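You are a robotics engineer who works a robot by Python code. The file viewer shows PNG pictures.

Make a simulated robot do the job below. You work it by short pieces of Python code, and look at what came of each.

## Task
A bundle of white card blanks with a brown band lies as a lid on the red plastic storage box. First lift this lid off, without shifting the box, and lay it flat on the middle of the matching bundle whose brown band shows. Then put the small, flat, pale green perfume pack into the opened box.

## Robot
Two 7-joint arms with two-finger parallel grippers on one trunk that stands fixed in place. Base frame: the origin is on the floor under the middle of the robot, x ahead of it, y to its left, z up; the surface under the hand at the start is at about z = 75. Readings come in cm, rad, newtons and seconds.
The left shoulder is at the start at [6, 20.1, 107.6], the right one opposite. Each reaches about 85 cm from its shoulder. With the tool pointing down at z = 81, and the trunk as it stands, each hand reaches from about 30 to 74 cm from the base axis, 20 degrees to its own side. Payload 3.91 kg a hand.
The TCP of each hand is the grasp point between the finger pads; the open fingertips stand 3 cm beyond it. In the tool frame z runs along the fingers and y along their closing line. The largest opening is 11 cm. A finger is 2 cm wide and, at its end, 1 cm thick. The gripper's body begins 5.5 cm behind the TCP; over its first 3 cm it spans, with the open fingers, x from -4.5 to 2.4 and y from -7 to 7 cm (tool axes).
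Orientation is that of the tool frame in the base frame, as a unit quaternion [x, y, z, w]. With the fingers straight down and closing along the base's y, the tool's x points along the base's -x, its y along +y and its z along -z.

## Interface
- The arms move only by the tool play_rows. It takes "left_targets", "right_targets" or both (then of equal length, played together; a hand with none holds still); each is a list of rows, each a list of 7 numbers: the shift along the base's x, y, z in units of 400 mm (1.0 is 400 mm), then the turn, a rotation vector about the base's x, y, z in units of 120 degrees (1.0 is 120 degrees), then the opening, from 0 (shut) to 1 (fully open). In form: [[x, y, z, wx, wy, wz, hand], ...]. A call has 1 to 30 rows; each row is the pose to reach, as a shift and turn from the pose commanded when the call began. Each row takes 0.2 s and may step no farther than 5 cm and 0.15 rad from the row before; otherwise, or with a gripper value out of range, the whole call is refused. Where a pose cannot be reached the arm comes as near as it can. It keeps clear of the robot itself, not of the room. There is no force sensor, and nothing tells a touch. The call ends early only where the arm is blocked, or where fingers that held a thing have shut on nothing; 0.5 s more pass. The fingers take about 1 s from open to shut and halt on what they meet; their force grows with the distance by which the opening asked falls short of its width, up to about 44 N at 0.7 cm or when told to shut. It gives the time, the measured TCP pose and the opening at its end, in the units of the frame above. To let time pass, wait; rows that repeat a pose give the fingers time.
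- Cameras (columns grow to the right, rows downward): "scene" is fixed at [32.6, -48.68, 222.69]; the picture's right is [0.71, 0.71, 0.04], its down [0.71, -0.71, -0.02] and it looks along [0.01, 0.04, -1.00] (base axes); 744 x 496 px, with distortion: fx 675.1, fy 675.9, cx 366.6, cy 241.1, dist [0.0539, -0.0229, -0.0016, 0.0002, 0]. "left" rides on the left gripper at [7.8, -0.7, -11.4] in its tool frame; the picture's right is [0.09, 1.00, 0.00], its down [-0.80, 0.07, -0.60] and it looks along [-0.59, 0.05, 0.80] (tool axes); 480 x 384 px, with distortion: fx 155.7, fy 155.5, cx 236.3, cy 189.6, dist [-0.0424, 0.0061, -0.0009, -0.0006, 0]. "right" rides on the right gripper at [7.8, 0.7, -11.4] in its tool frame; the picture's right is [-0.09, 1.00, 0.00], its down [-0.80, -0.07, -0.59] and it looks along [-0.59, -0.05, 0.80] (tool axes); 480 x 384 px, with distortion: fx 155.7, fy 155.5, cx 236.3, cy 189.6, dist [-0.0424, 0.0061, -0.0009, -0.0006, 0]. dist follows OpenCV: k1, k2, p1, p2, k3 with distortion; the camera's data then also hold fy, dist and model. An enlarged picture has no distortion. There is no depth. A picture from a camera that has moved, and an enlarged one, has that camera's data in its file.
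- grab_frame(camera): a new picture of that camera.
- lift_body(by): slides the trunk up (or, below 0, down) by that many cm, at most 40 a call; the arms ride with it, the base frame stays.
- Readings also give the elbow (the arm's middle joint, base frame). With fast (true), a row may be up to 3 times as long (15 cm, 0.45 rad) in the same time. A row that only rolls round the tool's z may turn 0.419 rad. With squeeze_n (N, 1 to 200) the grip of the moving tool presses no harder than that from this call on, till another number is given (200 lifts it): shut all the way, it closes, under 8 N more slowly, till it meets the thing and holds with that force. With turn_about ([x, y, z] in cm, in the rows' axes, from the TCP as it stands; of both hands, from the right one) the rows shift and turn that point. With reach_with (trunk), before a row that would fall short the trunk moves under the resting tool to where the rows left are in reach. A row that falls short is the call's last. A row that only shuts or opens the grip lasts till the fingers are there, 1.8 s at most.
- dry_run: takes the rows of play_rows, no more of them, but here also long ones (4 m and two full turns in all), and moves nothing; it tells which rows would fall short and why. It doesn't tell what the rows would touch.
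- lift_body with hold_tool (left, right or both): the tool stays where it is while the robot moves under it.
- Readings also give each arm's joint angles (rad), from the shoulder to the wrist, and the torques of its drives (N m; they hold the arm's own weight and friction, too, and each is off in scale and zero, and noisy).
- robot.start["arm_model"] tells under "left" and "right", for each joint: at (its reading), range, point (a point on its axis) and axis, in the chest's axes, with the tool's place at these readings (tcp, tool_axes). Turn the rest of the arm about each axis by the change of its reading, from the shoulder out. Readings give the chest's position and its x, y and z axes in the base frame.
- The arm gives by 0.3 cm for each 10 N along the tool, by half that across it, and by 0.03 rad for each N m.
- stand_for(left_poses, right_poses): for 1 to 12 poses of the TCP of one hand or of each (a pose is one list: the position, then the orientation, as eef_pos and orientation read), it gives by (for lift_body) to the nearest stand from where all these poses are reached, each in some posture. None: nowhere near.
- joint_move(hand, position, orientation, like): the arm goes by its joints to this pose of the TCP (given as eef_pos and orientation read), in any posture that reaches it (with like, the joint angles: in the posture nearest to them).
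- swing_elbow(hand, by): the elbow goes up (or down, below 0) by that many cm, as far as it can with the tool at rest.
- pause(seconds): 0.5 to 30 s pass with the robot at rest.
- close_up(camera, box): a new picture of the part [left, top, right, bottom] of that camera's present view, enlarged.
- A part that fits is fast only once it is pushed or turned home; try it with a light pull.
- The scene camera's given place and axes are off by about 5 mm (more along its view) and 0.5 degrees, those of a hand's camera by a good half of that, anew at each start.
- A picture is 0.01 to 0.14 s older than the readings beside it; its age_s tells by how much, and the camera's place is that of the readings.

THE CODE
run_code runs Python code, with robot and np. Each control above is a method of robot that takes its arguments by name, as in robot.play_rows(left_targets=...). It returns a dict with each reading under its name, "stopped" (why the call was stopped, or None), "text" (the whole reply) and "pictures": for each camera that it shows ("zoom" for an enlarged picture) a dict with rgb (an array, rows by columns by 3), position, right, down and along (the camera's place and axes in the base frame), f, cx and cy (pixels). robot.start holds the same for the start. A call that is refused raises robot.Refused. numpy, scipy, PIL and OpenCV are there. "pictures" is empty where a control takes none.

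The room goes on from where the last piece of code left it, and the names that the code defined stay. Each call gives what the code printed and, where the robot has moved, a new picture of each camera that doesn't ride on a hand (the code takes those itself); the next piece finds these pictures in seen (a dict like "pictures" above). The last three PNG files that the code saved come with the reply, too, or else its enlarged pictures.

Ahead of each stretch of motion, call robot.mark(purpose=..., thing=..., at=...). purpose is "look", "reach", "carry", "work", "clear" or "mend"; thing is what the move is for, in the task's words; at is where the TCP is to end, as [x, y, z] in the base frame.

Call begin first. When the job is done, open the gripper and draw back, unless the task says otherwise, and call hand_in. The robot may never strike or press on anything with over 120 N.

Request:
begin()

```text
The code runs in /workdir/runs/start0.
time_s: 0.0
left_eef_pos: [37.45, -4.83, 110.83]
left_orientation: [0.0, 1.0, 0.001, -0.001]
left_width: 11.03
left_joint angles: [-0.843, 0.532, -0.077, 1.548, -0.216, 1.314, 0.853]
left_joint torques: [-4.28, -9.64, 0.23, -4.53, -0.19, 0.0, -0.01]
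left_elbow: [17.33, 18.17, 139.52]
right_eef_pos: [37.4, -45.65, 109.07]
right_orientation: [0.0, 1.0, 0.001, 0.0]
right_width: 11.01
right_joint angles: [0.14, 0.136, -0.387, 1.576, -0.264, 1.272, -0.463]
right_joint torques: [-2.76, -7.37, 1.09, -6.02, 0.02, 0.11, -0.01]
right_elbow: [10.39, -32.12, 138.81]
trunk travel left (down, up): [-52.0, 7.0]
chest position: [0.12, -0.06, 107.58]
chest axes: [[1.0, 0.0, -0.0014], [0.0, 1.0, 0.0011], [0.0014, -0.0011, 1.0]]
at 0 s; pictures: scene
```

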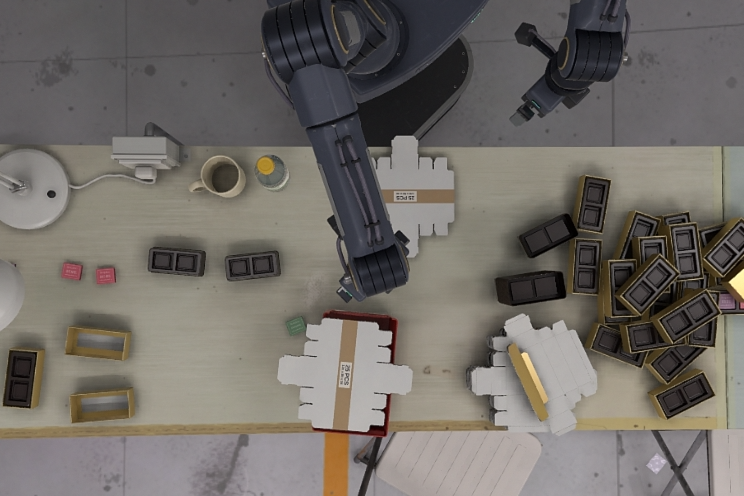

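```python
from PIL import Image
import cv2
print(robot.start.keys())
print(robot.start['arm_model'])
p=robot.start['pictures']['scene']
print({k:v for k,v in p.items() if k!='rgb'})
def save(p,name,scale=1):
    im=Image.fromarray(p['rgb'].astype(np.uint8))
    if scale!=1: im=im.resize((int(im.width*scale),int(im.height*scale)),Image.LANCZOS)
    im.save(name)
z1=robot.close_up(camera='scene',box=[260,295,440,445]); print(z1['text'])
z1=z1['pictures']['zoom']; print({k:v for k,v in z1.items() if k!='rgb'},z1['rgb'].shape); save(z1,'z1.png')
z2=robot.close_up(camera='scene',box=[340,125,490,265])['pictures']['zoom']; save(z2,'z2.png')
r0=robot.grab_frame(camera='right')['pictures']['right']; save(r0,'r0.png',2)
print({k:v for k,v in r0.items() if k!='rgb'})
```

```text
dict_keys(['stopped', 'text', 'time_s', 'left_eef_pos', 'left_orientation', 'left_width', 'left_joint angles', 'left_joint torques', 'left_elbow', 'right_eef_pos', 'right_orientation', 'right_width', 'right_joint angles', 'right_joint torques', 'right_elbow', 'trunk travel left (down, up)', 'chest position', 'chest axes', 'pictures', 'arm_model'])
{'left': {'at': [-0.84247, 0.5332, -0.07645, 1.54846, -0.21694, 1.31493, 0.85364], 'range': [[-2.25147, 2.25147], [-1.46608, 2.05949], [-2.56563, 2.56563], [0.03491, 2.6529], [-2.86234, 2.86234], [-2.00713, 2.00713], [-3.00197, 3.00197]], 'point': [[5.87, 14.72, -15.1], [5.85, 20.26, 0.01], [9.27, 19.65, 9.54], [17.24, 18.23, 31.77], [23.59, 10.95, 29.26], [37.1, -4.53, 23.93], [37.11, -4.54, 16.93]], 'axis': [[-0.0013, 0.3439, 0.939], [0.7466, 0.625, -0.2279], [-0.337, 0.06, -0.9396], [0.7006, 0.6827, -0.2077], [-0.6364, 0.7294, 0.2511], [0.7536, 0.6573, 0.0006], [-0.0019, 0.0012, 1.0]], 'slides': [False, False, False, False, False, False, False], 'tcp': [37.13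, -4.55, 3.43], 'tool_axes': [[-1.0, -0.0001, -0.0019], [-0.0001, 1.0, -0.0012], [0.0019, -0.0012, -1.0]]}, 'right': {'at': [0.13875, 0.13596, -0.38764, 1.57533, -0.26267, 1.27182, -0.46251], 'range': [[-2.25147, 2.25147], [-1.46608, 2.05949], [-2.56563, 2.56563], [0.03491, 2.6529], [-2.86234, 2.86234], [-2.00713, 2.00713], [-3.00197, 3.00197]], 'point': [[5.87, -14.52, -15.07], [5.85, -20.02, 0.05], [7.2, -23.64, 9.43], [10.34, -32.07, 31.31], [18.89, -36.33, 28.4], [37.05, -45.38, 22.2], [37.06, -45.39, 15.2]], 'axis': [[0.0013, 0.3419, -0.9398], [0.1379, 0.9307, 0.3388], [0.1329, -0.3563, 0.9249], [0.4987, 0.8304, 0.2483], [0.8559, -0.4266, -0.2922], [0.4461, 0.895, -0.0001], [0.0021, -0.0011, -1.0]], 'slides': [False, False, False, False, False, False, False], 'tcp': [37.09, -45.4, 1.7], 'tool_axes': [[-1.0, -0.0002, -0.0021], [-0.0002, 1.0, -0.0011], [0.0021, -0.0011, -1.0]]}}
{'position': array([ 32.6 , -48.68, 222.69]), 'right': array([0.7067, 0.7067, 0.0358]), 'down': array([ 0.7075, -0.7063, -0.0239]), 'along': array([ 0.0083,  0.0422, -0.9991]), 'f': 675.1, 'cx': 366.6, 'cy': 241.1, 'fy': 675.9, 'dist': array([ 0.0539, -0.0229, -0.0016,  0.0002,  0.    ]), 'model': 'radial', 'age_s': 0.098}
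3.35 times; it has an f, cx and cy of its own
{'position': array([ 32.6 , -48.68, 222.69]), 'right': array([0.7067, 0.7067, 0.0358]), 'down': array([ 0.7075, -0.7063, -0.0239]), 'along': array([ 0.0083,  0.0422, -0.9991]), 'f': 2264.4, 'cx': 427.5, 'cy': -180.6, 'age_s': 0.098} (500, 744, 3)
{'position': array([ 29.64, -44.87, 120.46]), 'right': array([0.0879, 0.9961, 0.0019]), 'down': array([ 0.8009, -0.0717,  0.5945]), 'along': array([ 0.5923, -0.0508, -0.8041]), 'f': 155.7, 'cx': 236.3, 'cy': 189.6, 'fy': 155.5, 'dist': array([-0.0424,  0.0061, -0.0009, -0.0006,  0.    ]), 'model': 'radial', 'age_s': 0.104}
at 0 s; pictures: z1.png, z2.png, r0.png
```

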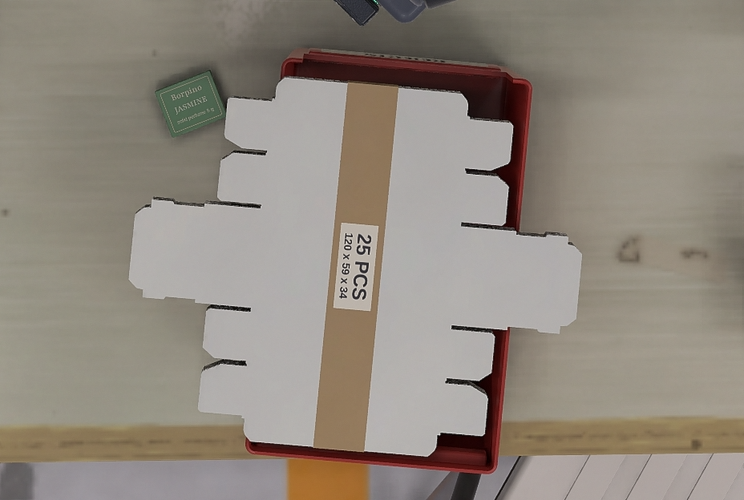

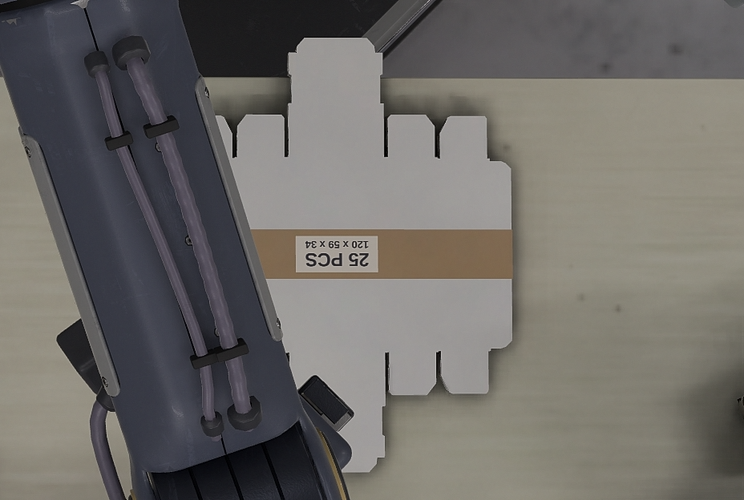

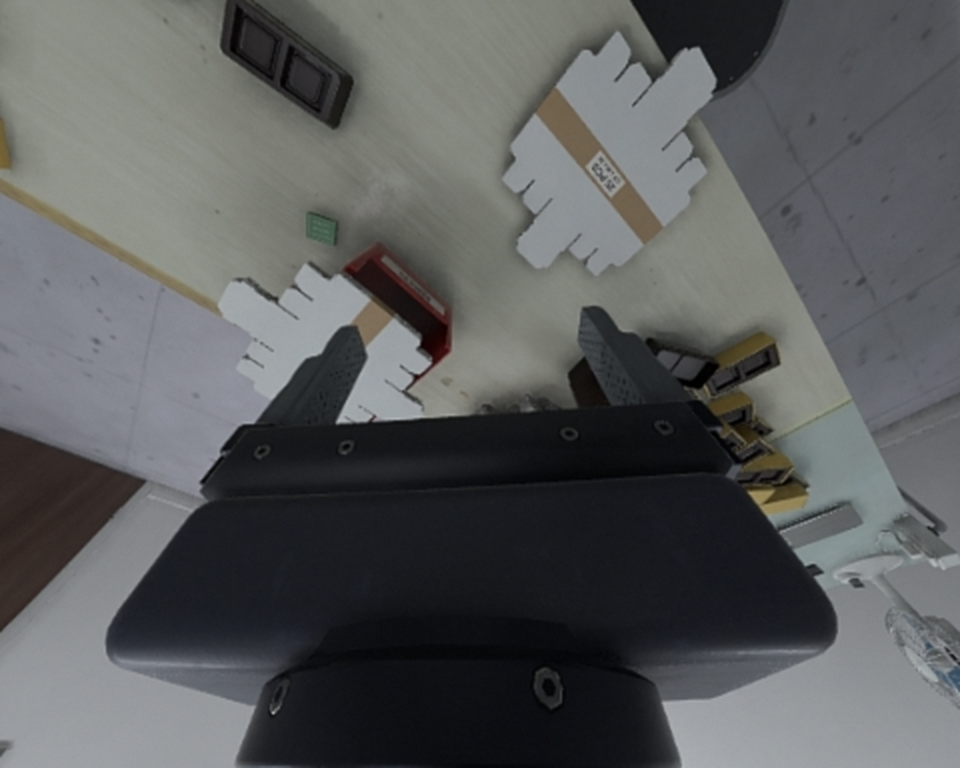

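```python
l0=robot.grab_frame(camera='left')['pictures']['left']; save(l0,'l0.png',2)
rz1=robot.close_up(camera='right',box=[100,95,250,215])['pictures']['zoom']; save(rz1,'rz1.png',2)
rz2=robot.close_up(camera='right',box=[225,10,390,142])['pictures']['zoom']; save(rz2,'rz2.png',2)
for q in (l0,rz1,rz2): print({k:v for k,v in q.items() if k!='rgb'},q['rgb'].shape)
```

```text
{'position': array([ 29.47,  -5.57, 122.13]), 'right': array([-0.0865,  0.9962,  0.0015]), 'down': array([0.8019, 0.0687, 0.5934]), 'along': array([ 0.591 ,  0.0526, -0.8049]), 'f': 155.7, 'cx': 236.3, 'cy': 189.6, 'fy': 155.5, 'dist': array([-0.0424,  0.0061, -0.0009, -0.0006,  0.    ]), 'model': 'radial', 'age_s': 0.098} (384, 480, 3)
{'position': array([ 29.64, -44.87, 120.46]), 'right': array([0.0879, 0.9961, 0.0019]), 'down': array([ 0.8009, -0.0717,  0.5945]), 'along': array([ 0.5923, -0.0508, -0.8041]), 'f': 478.3, 'cx': 436.6, 'cy': 302.9, 'age_s': 0.104} (384, 480, 3)
{'position': array([ 29.64, -44.87, 120.46]), 'right': array([0.0879, 0.9961, 0.0019]), 'down': array([ 0.8009, -0.0717,  0.5945]), 'along': array([ 0.5923, -0.0508, -0.8041]), 'f': 412.6, 'cx': 36.4, 'cy': 510.5, 'age_s': 0.104} (384, 480, 3)
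at 0 s; pictures: l0.png, rz1.png, rz2.png
```

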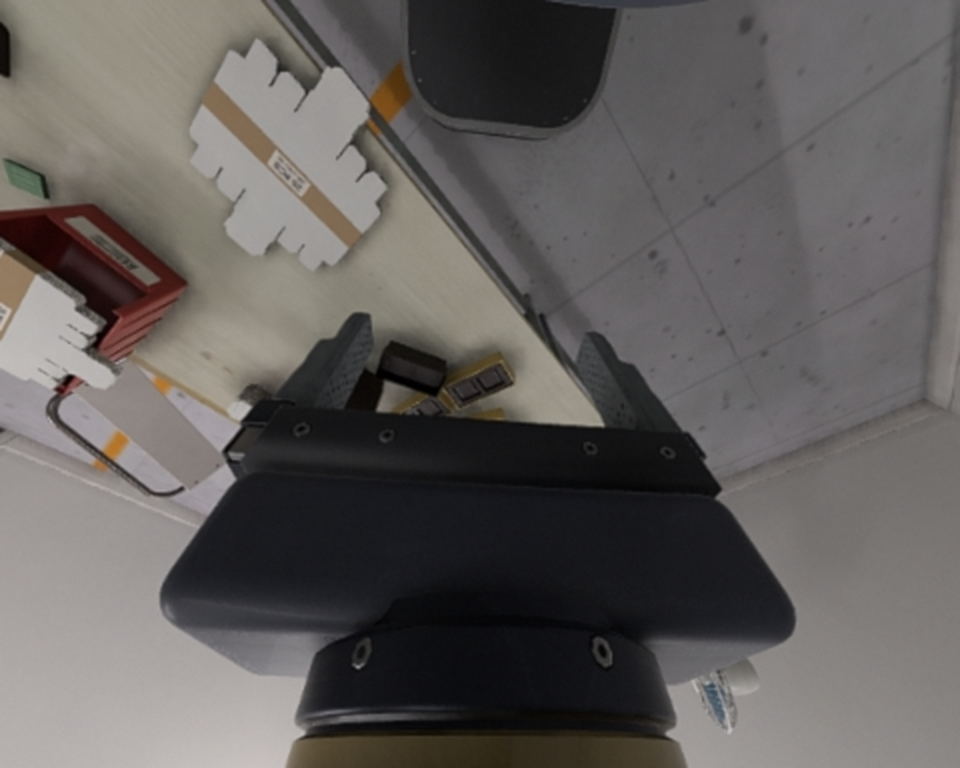

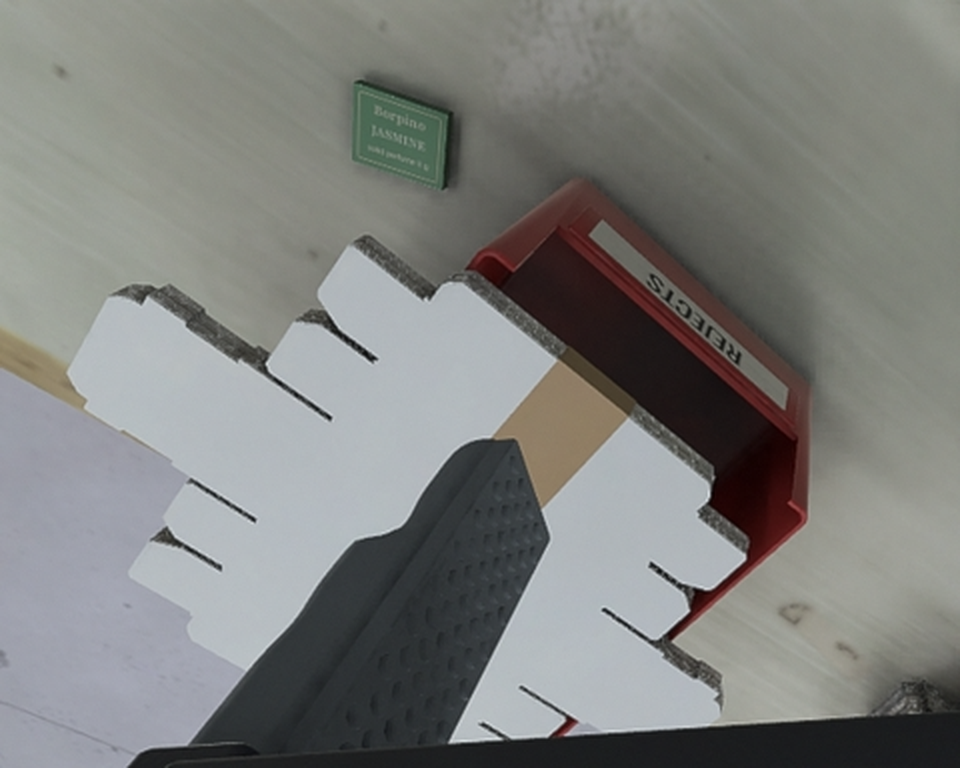

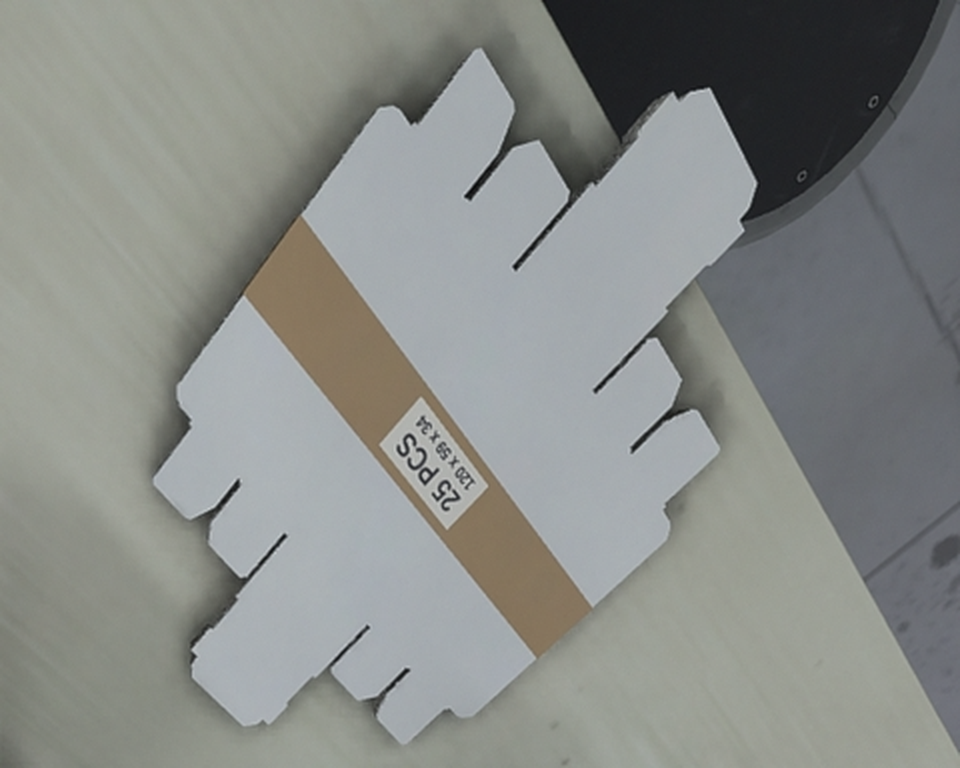

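```python
lz1=robot.close_up(camera='left',box=[0,70,130,210])['pictures']['zoom']; save(lz1,'lz1.png',2)
lz2=robot.close_up(camera='left',box=[75,10,225,140])['pictures']['zoom']; save(lz2,'lz2.png',2)
def ray(p,u,v,s=1):
    u=(u+0.5)/s-0.5; v=(v+0.5)/s-0.5
    if 'dist' in p:
        K=np.array([[p['f'],0,p['cx']],[0,p['fy'],p['cy']],[0,0,1]])
        x,y=cv2.undistortPoints(np.array([[[u,v]]],float),K,np.array(p['dist']))[0,0]
    else:
        x=(u-p['cx'])/p['f']; y=(v-p['cy'])/p['f']
    d=np.array(p['along'])+x*np.array(p['right'])+y*np.array(p['down'])
    return np.array(p['position'],float),d/np.linalg.norm(d)
def atz(p,u,v,z,s=1):
    o,d=ray(p,u,v,s); return o+d*(z-o[2])/d[2]
def tri(*rs):
    A=np.zeros((3,3));b=np.zeros(3)
    for o,d in rs:
        M=np.eye(3)-np.outer(d,d);A+=M;b+=M@o
    x=np.linalg.solve(A,b)
    return x.round(2),[round(float(np.linalg.norm(np.cross(x-o,d))),2) for o,d in rs]
def proj(p,X,s=1):
    d=np.array(X,float)-p['position']; x=d@p['right']/(d@p['along']); y=d@p['down']/(d@p['along'])
    if 'dist' in p:
        k1,k2,p1,p2,k3=p['dist'];r2=x*x+y*y;k=1+k1*r2+k2*r2*r2+k3*r2**3
        x,y=x*k+2*p1*x*y+p2*(r2+2*x*x),y*k+p1*(r2+2*y*y)+2*p2*x*y
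    u=p['cx']+p['f']*x; v=p['cy']+p.get('fy',p['f'])*y
    return (u+0.5)*s-0.5,(v+0.5)*s-0.5
np.set_printoptions(precision=3,suppress=True)
print('lid slits')
for a,b in [((266,152),(376,359)),((261,206),(331,419)),((250,308),(255,520)),((246,364),(221,569)),((466,171),(650,565)),((461,225),(603,610)),((452,327),(520,687)),((347,84),(557,359)),((398,88),(628,417))]:
    print(tri(ray(z1,*a),ray(rz1,*b,2)))
print('pack')
for a,b in [((155,93),(354,83)),((209,70),(449,113)),((226,116),(443,189)),((172,138),(352,159))]:
    print(tri(ray(z1,*a),ray(rz1,*b,2)))
print('bundle')
for a,b in [((233,157),(467,198)),((287,157),(515,268)),((386,157),(595,391)),((437,157),(632,451)),((512,229),(593,607)),((512,279),(537,658)),((387,352),(368,627)),((439,351),(408,669))]:
    print(tri(ray(z2,*a),ray(rz2,*b,2)))
```

```text
lid slits
(array([ 41.01, -63.6 ,  87.98]), [0.15, 0.15])
(array([ 43.03, -66.04,  88.17]), [0.14, 0.14])
(array([ 46.81, -70.68,  88.38]), [0.16, 0.16])
(array([ 48.96, -73.17,  88.32]), [0.14, 0.14])
(array([ 50.14, -55.87,  88.57]), [0.26, 0.26])
(array([ 52.2 , -58.34,  88.55]), [0.26, 0.26])
(array([ 56.03, -63.  ,  88.57]), [0.2, 0.2])
(array([ 41.6 , -57.33,  87.87]), [0.21, 0.21])
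(array([ 43.88, -55.3 ,  88.19]), [0.24, 0.24])
pack
(array([ 33.95, -67.61,  73.99]), [0.06, 0.06])
(array([ 35.43, -64.08,  73.74]), [0.11, 0.11])
(array([ 38.37, -65.35,  74.03]), [0.15, 0.15])
(array([ 36.82, -68.86,  74.16]), [0.08, 0.08])
bundle
(array([ 24.58, -30.29,  79.26]), [0.2, 0.2])
(array([ 26.73, -28.01,  79.02]), [0.08, 0.08])
(array([ 30.82, -23.72,  78.51]), [0.01, 0.01])
(array([ 33.01, -21.52,  78.38]), [0.04, 0.04])
(array([ 39.17, -21.26,  77.95]), [0.07, 0.07])
(array([ 41.26, -23.38,  77.99]), [0.12, 0.12])
(array([ 39.01, -31.88,  78.54]), [0.13, 0.13])
(array([ 41.2 , -29.56,  78.04]), [0.13, 0.13])
at 0 s; pictures: lz1.png, lz2.png
```

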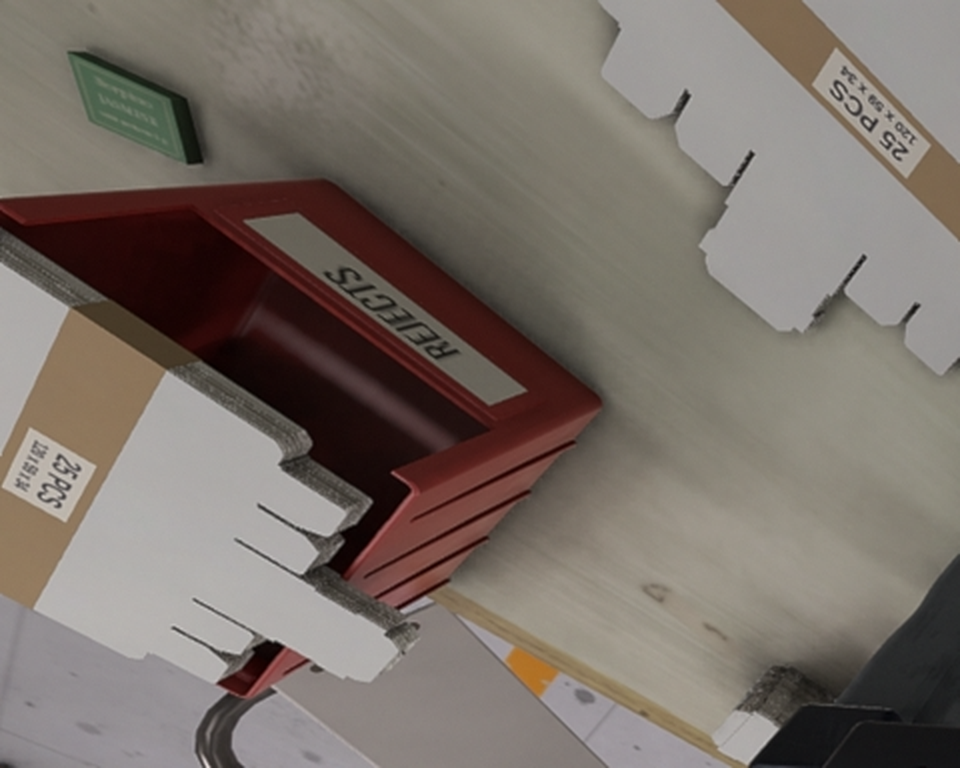

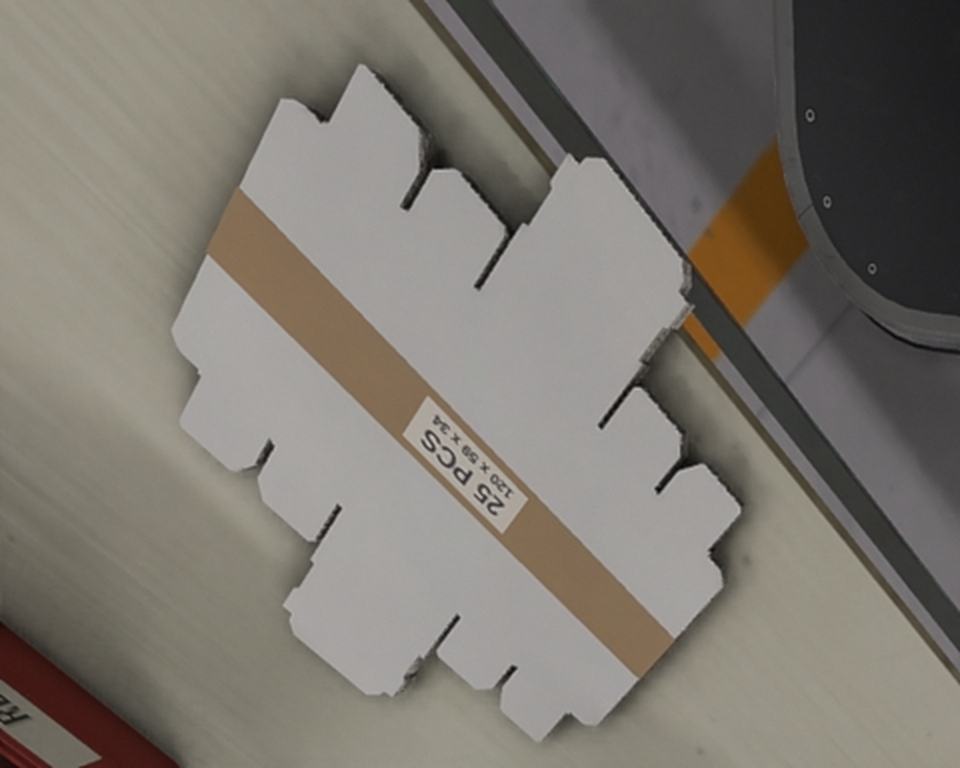

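```python
from scipy.optimize import least_squares
from scipy.spatial.transform import Rotation as Rot
obs={ # name: (plane, [(cam,pic,u,v,s)])
'b1':('B',[('s',z2,233,157,1),('r',rz2,467,198,2),('l',lz2,405,209,2)]),
'b2':('B',[('s',z2,287,157,1),('r',rz2,515,268,2),('l',lz2,477,288,2)]),
'b3':('B',[('s',z2,386,157,1),('r',rz2,595,391,2),('l',lz2,601,427,2)]),
'b4':('B',[('s',z2,437,157,1),('r',rz2,632,451,2),('l',lz2,658,492,2)]),
'b5':('B',[('s',z2,512,229,1),('r',rz2,593,607,2),('l',lz2,674,639,2)]),
'b6':('B',[('s',z2,512,279,1),('r',rz2,537,658,2),('l',lz2,639,678,2)]),
'b7':('B',[('s',z2,387,352,1),('r',rz2,368,627,2),('l',lz2,458,616,2)]),
'b8':('B',[('s',z2,439,351,1),('r',rz2,408,669,2),('l',lz2,514,667,2)]),
'b9':('B',[('r',rz2,285,535,2),('l',lz2,339,506,2)]),
'b10':('B',[('r',rz2,239,481,2),('l',lz2,271,440,2)]),
'b11':('B',[('r',rz2,302,213,2),('l',lz2,240,188,2)]),
'b12':('B',[('r',rz2,245,294,2),('l',lz2,208,253,2)]),
'L1':('L',[('s',z1,266,152,1),('r',rz1,376,359,2)]),
'L2':('L',[('s',z1,261,206,1),('r',rz1,331,419,2)]),
'L3':('L',[('s',z1,250,308,1),('r',rz1,255,520,2)]),
'L4':('L',[('s',z1,246,364,1),('r',rz1,221,569,2)]),
'L5':('L',[('s',z1,466,171,1),('r',rz1,650,565,2),('l',lz1,258,505,2)]),
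'L6':('L',[('s',z1,461,225,1),('r',rz1,603,610,2),('l',lz1,235,539,2)]),
'L7':('L',[('s',z1,452,327,1),('r',rz1,520,687,2),('l',lz1,193,599,2)]),
'L8':('L',[('s',z1,446,381,1),('r',rz1,480,724,2),('l',lz1,172,628,2)]),
'L9':('L',[('s',z1,347,84,1),('r',rz1,557,359,2),('l',lz1,73,309,2)]),
'L10':('L',[('s',z1,398,88,1),('r',rz1,628,417,2),('l',lz1,166,371,2)]),
'L11':('L',[('s',z1,364,451,1),('l',lz1,35,608,2)]),
'p1':('P',[('s',z1,155,93,1),('r',rz1,354,83,2),('l',lz1,68,53,2)]),
'p2':('P',[('s',z1,209,70,1),('r',rz1,449,113,2),('l',lz1,170,97,2)]),
'p3':('P',[('s',z1,226,116,1),('r',rz1,443,189,2),('l',lz1,187,163,2)]),
'p4':('P',[('s',z1,172,138,1),('r',rz1,352,159,2),('l',lz1,89,120,2)]),
't1':('T',[('s',z1,629,250,1),('r',rz1,794,613,2),('l',lz1,655,593,2)]),
't2':('T',[('s',z1,693,254,1),('r',rz1,846,650,2),('l',lz1,714,630,2)]),
}
def BA(obs,verbose=True):
    names=list(obs); planes=sorted({obs[n][0] for n in names if obs[n][0]})
    rays={n:[(c,)+ray(p,u,v,s)+(p['f'],p) for c,p,u,v,s in obs[n][1]] for n in names}
    X0=np.array([tri(*[(r[1],r[2]) for r in rays[n]])[0] for n in names])
    z0=[np.mean([X0[i,2] for i,n in enumerate(names) if obs[n][0]==pl]) for pl in planes]
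    ci={'s':0,'r':1,'l':2}
    def res(x):
        C=x[:18].reshape(3,6); Z=x[18:18+len(planes)]; X=x[18+len(planes):].reshape(-1,3)
        r=list(C[0,:3]/np.array([.4,.4,1.0]))+list(C[0,3:]/np.radians(.4))
        for k in (1,2): r+=list(C[k,:3]/.22)+list(C[k,3:]/np.radians(.25))
        for i,n in enumerate(names):
            for c,o,d,f,p in rays[n]:
                Rc=np.array([p['right'],p['down'],p['along']]).T
                oo=o+Rc@C[ci[c],:3]; dd=Rot.from_rotvec(Rc@C[ci[c],3:]).apply(d)
                v=X[i]-oo; r+=list(np.cross(v/np.linalg.norm(v),dd)*f/0.8)
            if obs[n][0]: r.append((X[i,2]-Z[planes.index(obs[n][0])])/0.03)
        return np.array(r)
    s=least_squares(res,np.r_[np.zeros(18),z0,X0.ravel()])
    x=s.x; C=x[:18].reshape(3,6); Z=dict(zip(planes,x[18:18+len(planes)])); X=dict(zip(names,x[18+len(planes):].reshape(-1,3)))
    cov=np.linalg.inv(s.jac.T@s.jac)
    if verbose:
        print('cost',s.cost,len(s.fun)); print(C[:,:3],np.degrees(C[:,3:])); print(Z,np.sqrt(np.diag(cov))[18:18+len(planes)])
        for n in names: print(n,X[n].round(2))
    return dict(zip('srl',C)),Z,X
CC,ZZ,XX=BA(obs)
def fix(p,c):
    q=dict(p); Rc=np.array([p['right'],p['down'],p['along']]).T
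    q['position']=p['position']+Rc@CC[c][:3]; R=Rot.from_rotvec(Rc@CC[c][3:])
    for k in ('right','down','along'): q[k]=R.apply(p[k])
    return q
```

```text
cost 10.012625012291728 281
[[ 0.18  -0.013 -0.02 ]
 [-0.005 -0.096  0.322]
 [-0.013  0.065 -0.341]] [[ 0.124  0.173  0.288]
 [ 0.02   0.013  0.06 ]
 [ 0.07  -0.237 -0.193]]
{'B': np.float64(75.92691879947499), 'L': np.float64(88.48968619583096), 'P': np.float64(75.29044806895689), 'T': np.float64(74.75419750122087)} [0.376 0.321 0.434 0.431]
b1 [ 24.49 -29.16  75.92]
b2 [ 26.77 -26.85  75.93]
b3 [ 31.07 -22.55  75.93]
b4 [ 33.3  -20.34  75.93]
b5 [ 39.64 -20.26  75.93]
b6 [ 41.78 -22.42  75.93]
b7 [ 39.5  -31.03  75.93]
b8 [ 41.71 -28.75  75.93]
b9 [ 35.2  -35.38  75.93]
b10 [ 32.88 -37.56  75.93]
b11 [ 24.43 -35.41  75.93]
b12 [ 26.57 -37.53  75.93]
L1 [ 40.94 -63.03  88.49]
L2 [ 42.97 -65.5   88.49]
L3 [ 46.74 -70.18  88.49]
L4 [ 48.86 -72.66  88.49]
L5 [ 50.17 -55.56  88.49]
L6 [ 52.2  -58.02  88.49]
L7 [ 56.02 -62.67  88.49]
L8 [ 58.   -65.16  88.49]
L9 [ 41.53 -56.84  88.48]
L10 [ 43.85 -54.9   88.49]
L11 [ 57.41 -71.44  88.49]
p1 [ 33.96 -66.78  75.29]
p2 [ 35.39 -63.28  75.29]
p3 [ 38.28 -64.61  75.29]
p4 [ 36.78 -68.06  75.29]
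t1 [ 63.2  -52.48  74.76]
t2 [ 66.35 -49.72  74.75]
at 0 s; pictures: none, as the robot has not moved
```

```python
Z1=fix(z1,'s');Z2=fix(z2,'s');RZ1=fix(rz1,'r');RZ2=fix(rz2,'r');LZ1=fix(lz1,'l');LZ2=fix(lz2,'l')
zl=ZZ['L']
Lc=np.mean([XX[k] for k in ('L2','L3','L6','L7')],0); Bc=np.mean([XX[k] for k in ('b2','b3','b7','b9')],0)
La=sum(XX[b]-XX[a] for a,b in (('L1','L5'),('L2','L6'),('L3','L7'),('L4','L8')))/4; Ba=sum(XX[b]-XX[a] for a,b in (('b10','b1'),('b9','b2'),('b7','b3'),('b8','b4')))/4
print(Lc,Bc,np.linalg.norm(La),np.linalg.norm(Ba),np.degrees(np.arctan2(La[1],La[0])),np.degrees(np.arctan2(Ba[1],Ba[0])))
La/=np.linalg.norm(La);Ba/=np.linalg.norm(Ba); ez=np.array([0,0,1.]);Lb=np.cross(ez,La);Bb=np.cross(ez,Ba)
def inL(X): return np.array([(X-Lc)@La,(X-Lc)@Lb,X[2]]).round(2)
def inB(X): return np.array([(X-Bc)@Ba,(X-Bc)@Bb,X[2]]).round(2)
for n,uv in dict(flapR1=(582,252),flapR2=(576,318),flapRa=(567,235),flapRb=(559,333),flapL1=(135,213),flapL2=(128,279),front1=(285,79),front2=(460,93),back1=(252,441),back2=(428,456),tabR1=(513,124),tabR4=(485,435),tabL1=(227,98),tabL4=(198,411)).items():
    print(n,atz(Z1,*uv,zl).round(2),inL(atz(Z1,*uv,zl)))
for k in ('b5','b6','b11','b12'): print(k,inB(XX[k]))
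print('box corners')
X,e=tri(ray(Z1,532,82),ray(RZ1,806,521,2),ray(LZ1,414,490,2));print(X,e,inL(X))
X,e=tri(ray(Z1,495,472),ray(LZ1,247,697,2));print(X,e,inL(X))
X,e=tri(ray(Z1,284,59),ray(RZ1,481,251,2));print(X,e,inL(X))
X,e=tri(ray(RZ1,586,178,2),ray(LZ1,329,180,2));print('foot',X,e,inL(X))
X,e=tri(ray(RZ1,809,381,2),ray(LZ1,602,403,2));print('foot',X,e,inL(X))
X,e=tri(ray(RZ1,558,228,2),ray(LZ1,192,208,2));print('front lip',X,e,inL(X))
X,e=tri(ray(RZ1,795,442,2),ray(LZ1,494,430,2));print('front lip',X,e,inL(X))
X,e=tri(ray(RZ1,565,347,2),ray(LZ1,108,301,2));print('lid bottom',X,e,inL(X))
X,e=tri(ray(RZ1,636,404,2),ray(LZ1,198,361,2));print('lid bottom',X,e,inL(X))
a=robot.close_up(camera='left',box=[30,150,80,200])['pictures']['zoom']; save(a,'a.png',2)
b=robot.close_up(camera='left',box=[0,72,35,104])['pictures']['zoom']; save(b,'b.png',2)
c=robot.close_up(camera='scene',box=[380,150,680,450])['pictures']['zoom']; save(c,'c.png',1.5)
```

```text
[ 49.481 -64.093  88.491] [ 33.137 -28.951  75.927] 11.881134737101538 11.928991174601164 39.084904847314945 134.87227735417733
flapR1 [ 58.44 -54.14  88.49] [13.22  2.08 88.49]
flapR2 [ 60.91 -57.16  88.49] [13.24 -1.82 88.49]
flapRa [ 57.1  -54.05  88.49] [12.24  2.99 88.49]
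flapRb [ 60.81 -58.49  88.49] [12.32 -2.79 88.49]
flapL1 [ 37.98 -70.95  88.49] [-13.25   1.93  88.49]
flapL2 [ 40.41 -73.97  88.49] [-13.27  -1.95  88.49]
front1 [ 38.72 -59.2   88.49] [-5.27 10.58 88.49]
front2 [ 46.68 -52.54  88.49] [ 5.11 10.74 88.49]
back1 [ 52.28 -75.61  88.49] [ -5.08 -10.71  88.49]
back2 [ 60.33 -69.02  88.49] [  5.31 -10.66  88.49]
tabR1 [ 50.21 -51.64  88.49] [ 8.41  9.21 88.49]
tabR4 [ 61.87 -65.81  88.49] [ 8.54 -9.14 88.49]
tabL1 [ 37.07 -62.39  88.49] [-8.56  9.14 88.49]
tabL4 [ 48.78 -76.57  88.49] [-8.41 -9.25 88.49]
b5 [  1.57 -10.74  75.93]
b6 [ -1.47 -10.73  75.93]
b11 [ 1.56 10.73 75.93]
b12 [-1.45 10.71 75.93]
box corners
[ 49.38 -49.17  87.37] [0.09, 0.09, 0.05] [ 9.33 11.65 87.37]
[ 64.1  -67.15  87.07] [0.06, 0.06] [  9.42 -11.59  87.07]
[ 37.86 -58.45  87.93] [0.01, 0.01] [-5.46 11.71 87.93]
foot [ 38.48 -58.27  74.99] [0.01, 0.01] [-4.87 11.46 74.99]
foot [ 49.15 -49.73  74.8 ] [0.29, 0.29] [ 8.8  11.36 74.8 ]
front lip [ 38.89 -57.87  81.62] [0.02, 0.02] [-4.3  11.51 81.62]
front lip [ 48.69 -49.98  81.6 ] [0.07, 0.07] [ 8.28 11.45 81.6 ]
lid bottom [ 41.56 -56.89  87.21] [0.0, 0.0] [-1.61 10.59 87.21]
lid bottom [ 43.83 -54.84  87.36] [0.04, 0.04] [ 1.45 10.75 87.36]
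at 0 s; pictures: a.png, b.png, c.png
```

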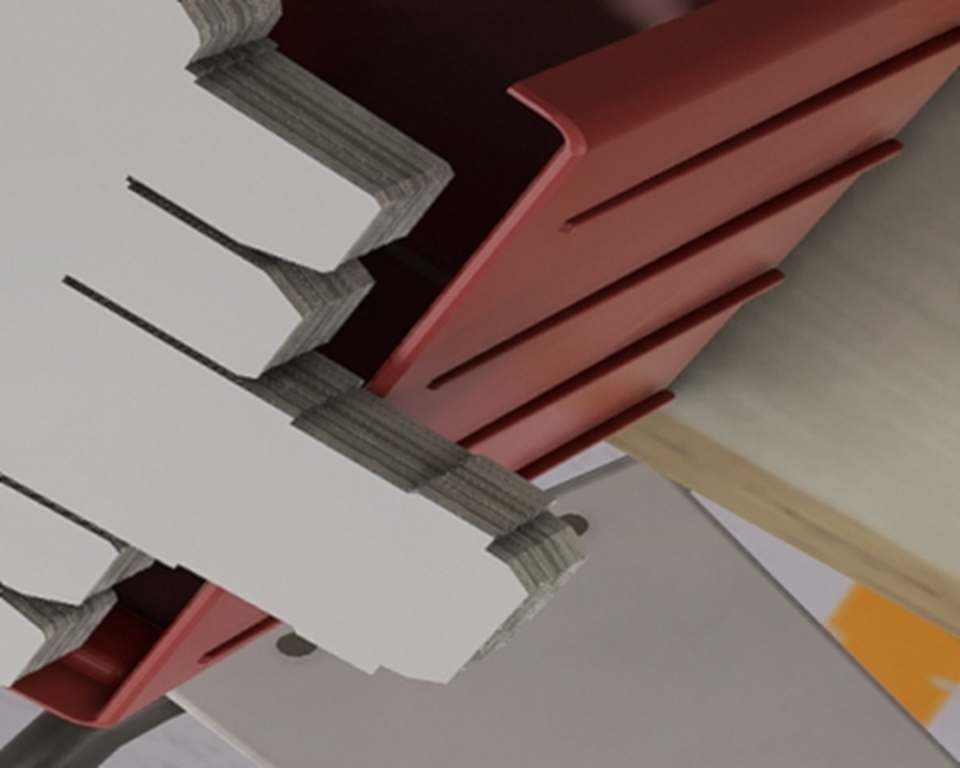

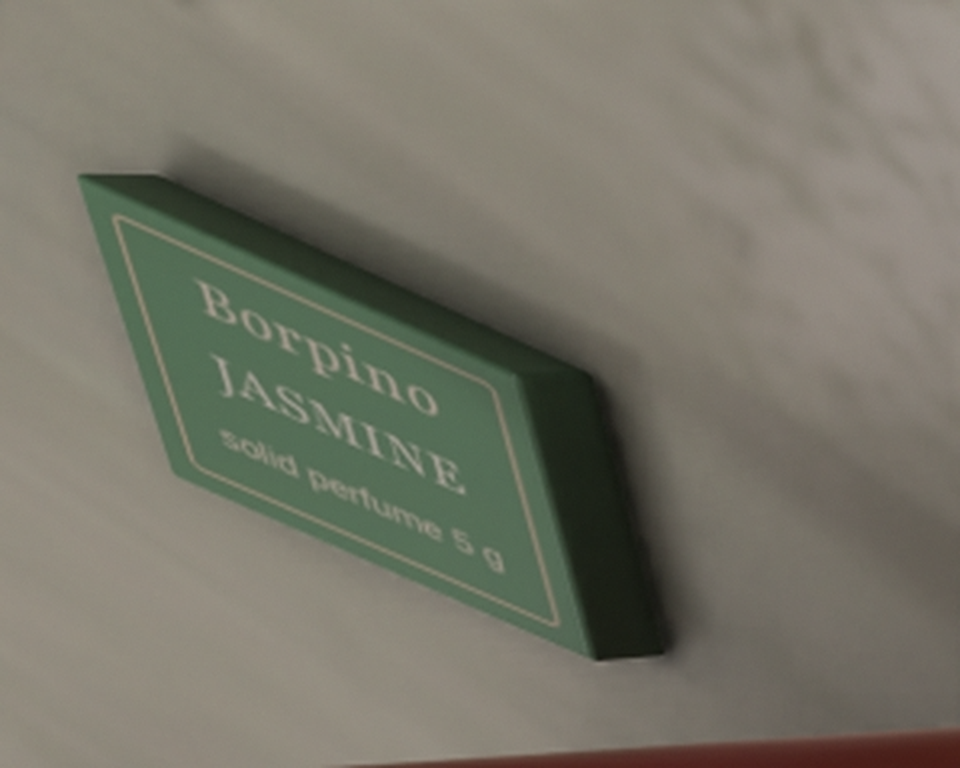

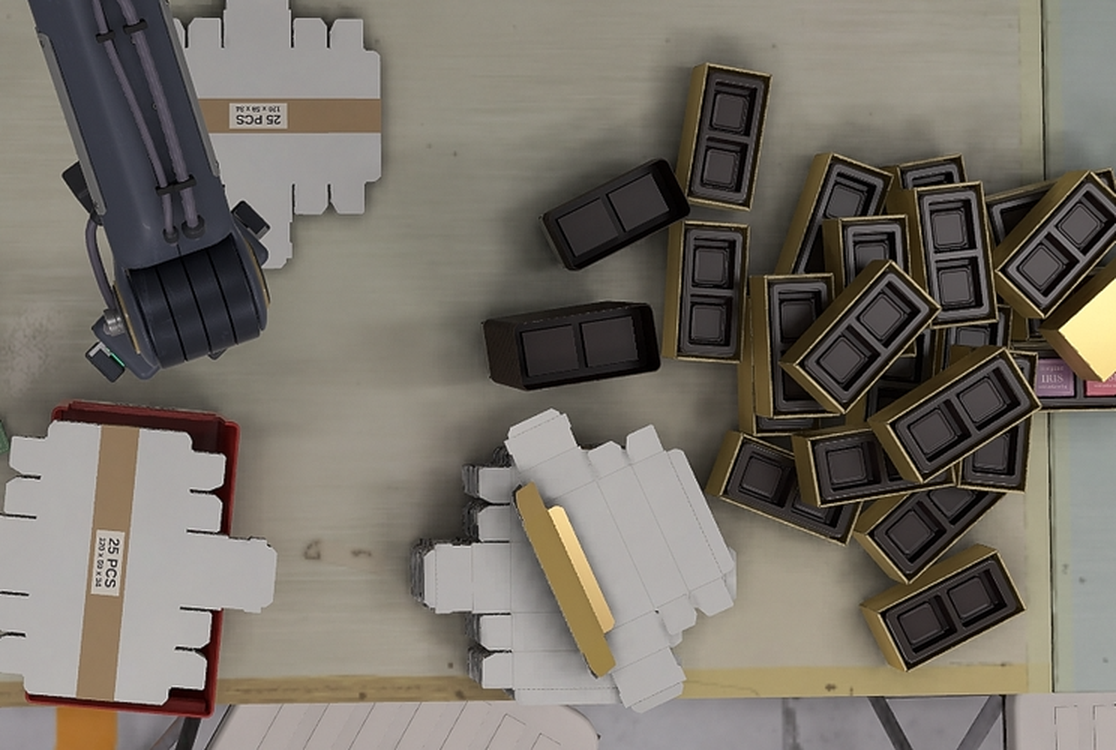

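```python
f1=robot.close_up(camera='right',box=[120,150,200,220])['pictures']['zoom']; save(f1,'f1.png',2)
f2=robot.close_up(camera='right',box=[270,140,360,212])['pictures']['zoom']; save(f2,'f2.png',2)
def ortho(p,c,ea,eb,z,ar,br,res=30):
    A,B=np.meshgrid(np.arange(ar[0],ar[1],1/res),np.arange(br[1],br[0],-1/res))
    P=c[None,None,:]+A[...,None]*ea+B[...,None]*eb; P[...,2]=z
    u,v=proj(p,P.reshape(-1,3))
    im=cv2.remap(p['rgb'].astype(np.uint8),u.reshape(A.shape).astype(np.float32),v.reshape(A.shape).astype(np.float32),cv2.INTER_CUBIC)
    ov=im.copy()
    for x in range(int(np.ceil(ar[0])),int(ar[1])+1):
        X=int(round((x-ar[0])*res)); cv2.line(ov,(X,0),(X,im.shape[0]),(0,120,255),1); cv2.putText(im,str(x),(X+2,12),0,0.4,(255,255,0),1); cv2.putText(ov,str(x),(X+2,12),0,0.4,(255,255,0),1)
    for y in range(int(np.ceil(br[0])),int(br[1])+1):
        Y=int(round((br[1]-y)*res)); cv2.line(ov,(0,Y),(im.shape[1],Y),(0,120,255),1); cv2.putText(im,str(y),(2,Y-2),0,0.4,(255,255,0),1); cv2.putText(ov,str(y),(2,Y-2),0,0.4,(255,255,0),1)
    return cv2.addWeighted(im,0.7,ov,0.3,0)
s3=robot.close_up(camera='scene',box=[265,330,345,410])['pictures']['zoom']
Image.fromarray(np.hstack([ortho(fix(s3,'s'),Lc,La,Lb,zl,(-14.5,-4.5),(-6,6),60),ortho(RZ1,Lc,La,Lb,zl,(-14.5,-4.5),(-6,6),60)])).save('o.png')
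def Rtool(yaw,tilt=0):
    # yaw: direction of tool x (deg); tilt about tool y (deg), + turns the fingers toward tool x
    y=np.radians(yaw); x=np.array([np.cos(y),np.sin(y),0]); z=np.array([0,0,-1.])
    return Rot.from_matrix(np.array([x,np.cross(z,x),z]).T)*Rot.from_rotvec([0,np.radians(tilt),0])
cmdP=np.array(robot.start['right_eef_pos'],float); cmdR=Rot.from_quat(robot.start['right_orientation'])
def row(P,R,w,P0=None,R0=None):
    P0=cmdP if P0 is None else P0; R0=cmdR if R0 is None else R0
    return list((np.array(P)-P0)/40)+list((R*R0.inv()).as_rotvec()/np.radians(120))+[w]
G=Lc-9.8*La; G[2]=90.3; Pl=Bc-9.8*Ba; Pl[2]=79.1
for y0 in (39.1,219.1):
    ps=[(G+[0,0,8],Rtool(y0)),(G,Rtool(y0)),(G+[0,0,5],Rtool(y0)),(Pl+[0,0,14],Rtool(y0+95.8)),(Pl,Rtool(y0+95.8))]
    print(robot.dry_run(right_targets=[row(P,R,1) for P,R in ps])['text'])
    print(robot.stand_for(right_poses=[list(P)+list(R.as_quat()) for P,R in ps])['text'])
```

```text
every row is in reach
by: None
every row is in reach
by: None
at 0 s; pictures: scene, f1.png, f2.png, o.png
```

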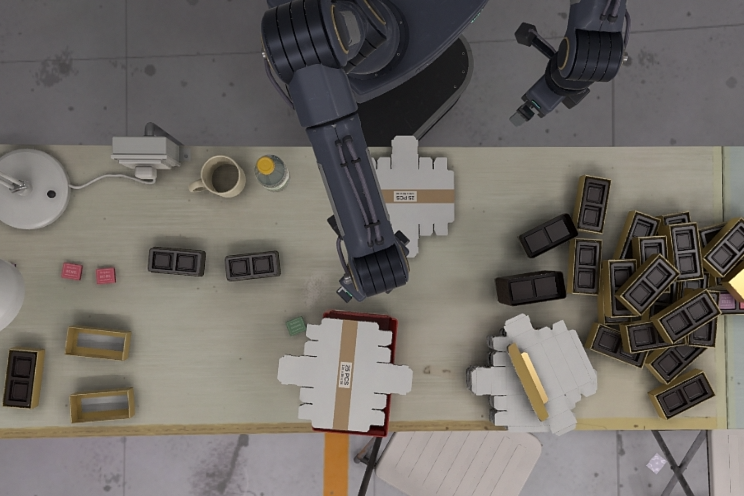

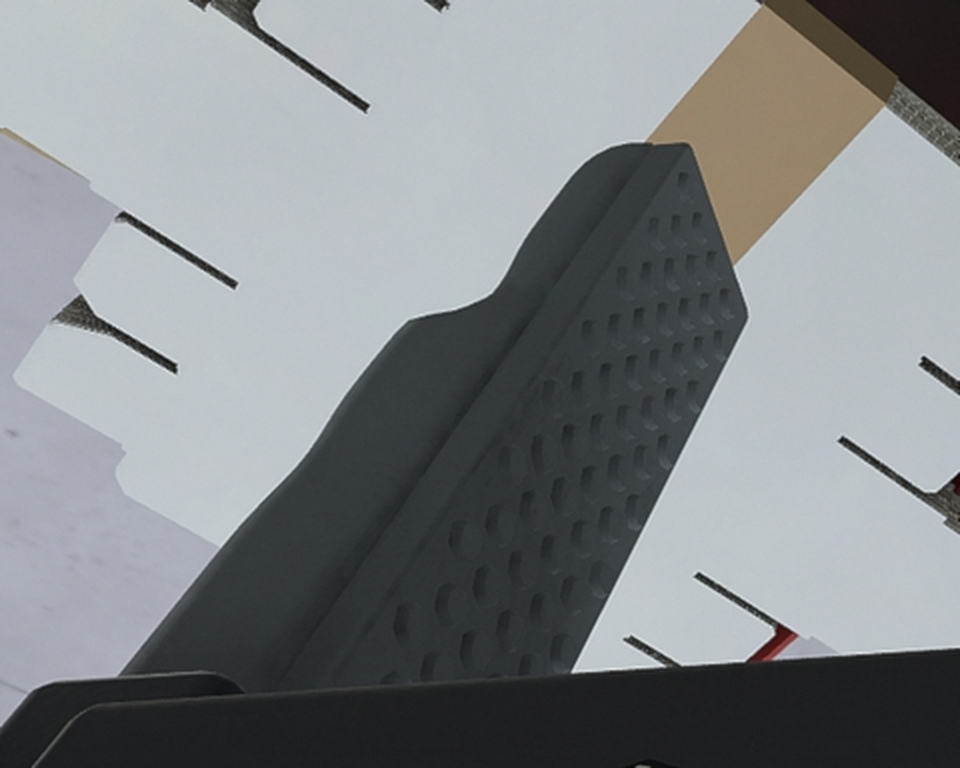

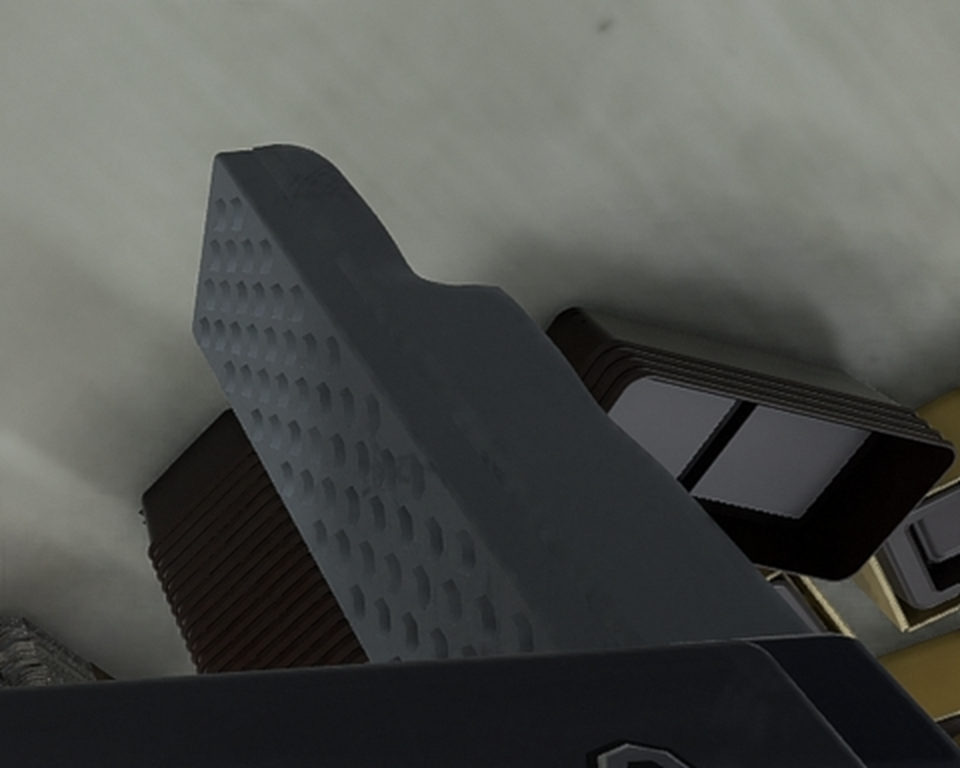

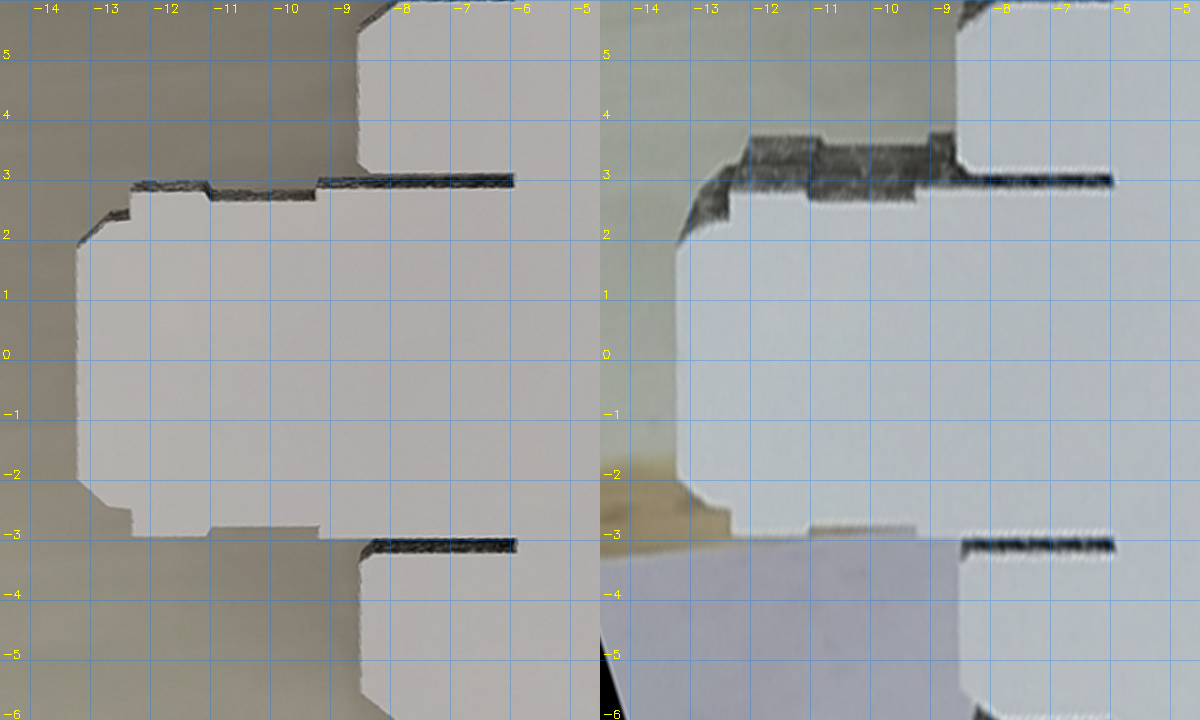

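```python
def intool(p,u,v,yy,s=2):
    o,d=ray(p,u,v,s); o=cmdR.inv().apply(o-cmdP); d=cmdR.inv().apply(d); return (o+d*(yy-o[1])/d[1]).round(2)
for P_ in (f1,fix(f1,'r')):
    print([intool(P_,*uv,-5.5) for uv in [(690,145),(748,317),(573,671),(325,686),(500,425)]])
for P_ in (f2,fix(f2,'r')):
    print([intool(P_,*uv,5.5) for uv in [(217,154),(193,331),(370,660),(557,648),(390,410)]])
def ok(ps): return robot.dry_run(right_targets=[row(P,R,1) for P,R in ps])['text']
print('start',robot.stand_for(right_poses=[list(cmdP)+list(cmdR.as_quat())])['text'])
for nm,P,R in [('G',G,Rtool(219.1)),('G8',G+[0,0,8],Rtool(219.1)),('Pl',Pl,Rtool(314.9)),('Pl2',Pl,Rtool(134.9))]:
    print(nm,robot.stand_for(right_poses=[list(P)+list(R.as_quat())])['text'])
for t in (-60,-45,-30,-15,15,30,45,60):
    c=Lc-10*La; c[2]=87.9; R=Rtool(219.1,t); P=c-R.apply([0,0,2.2])
    print(t,ok([(P+[0,0,5],R),(P,R)]))
# pack thickness
B_=fix(b,'l')
for top,bot,k in (((519,375),(589,372),'p2'),((594,659),(666,653),'p3'),((78,175),(160,176),'p1')):
    zz=[]
    for uv in (top,bot):
        o,d=ray(B_,*uv,2); t=np.linalg.norm((XX[k]-o)[:2])/np.linalg.norm(d[:2]); zz.append((o+t*d)[2])
    print(k,zz,zz[0]-zz[1])
```

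```text
[array([ 1.33, -5.5 ,  2.49]), array([-0.53, -5.5 ,  2.47]), array([-0.58, -5.5 , -2.4 ]), array([ 1.38, -5.5 , -4.5 ]), array([ 1.37, -5.5 , -1.92])]
[array([ 1.23, -5.5 ,  2.79]), array([-0.63, -5.5 ,  2.77]), array([-0.67, -5.5 , -2.09]), array([ 1.29, -5.5 , -4.19]), array([ 1.27, -5.5 , -1.62])]
[array([1.28, 5.5 , 2.64]), array([-0.63,  5.5 ,  2.68]), array([-0.68,  5.5 , -2.28]), array([ 1.24,  5.5 , -4.35]), array([ 1.22,  5.5 , -1.74])]
[array([1.15, 5.5 , 2.98]), array([-0.76,  5.5 ,  3.02]), array([-0.81,  5.5 , -1.94]), array([ 1.11,  5.5 , -4.01]), array([ 1.09,  5.5 , -1.4 ])]
start by: 0.0
G by: 0.0
G8 by: None
Pl by: 0.0
Pl2 by: 0.0
-60 right hand would fall short: row 1, 2 (row 1: joint 4 at its end (1 is at the shoulder); short by 0.6 cm and 0.017 rad; no clear posture reaches the last pose from here; it does with the tool turned by [-0.209, -0.157, -0.454] rad about the base axes; with reach_with the robot looks for a place from which the rows are in reach)
-45 every row is in reach
-30 every row is in reach
-15 every row is in reach
15 every row is in reach
30 every row is in reach
45 every row is in reach
60 every row is in reach
p2 [np.float64(75.37349866720072), np.float64(74.69361907124765)] 0.6798795959530679
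p3 [np.float64(75.36090332746306), np.float64(74.62912896476092)] 0.73177436270214
p1 [np.float64(75.32093207392089), np.float64(74.61521593300019)] 0.7057161409206998
at 0 s; pictures: scene
```

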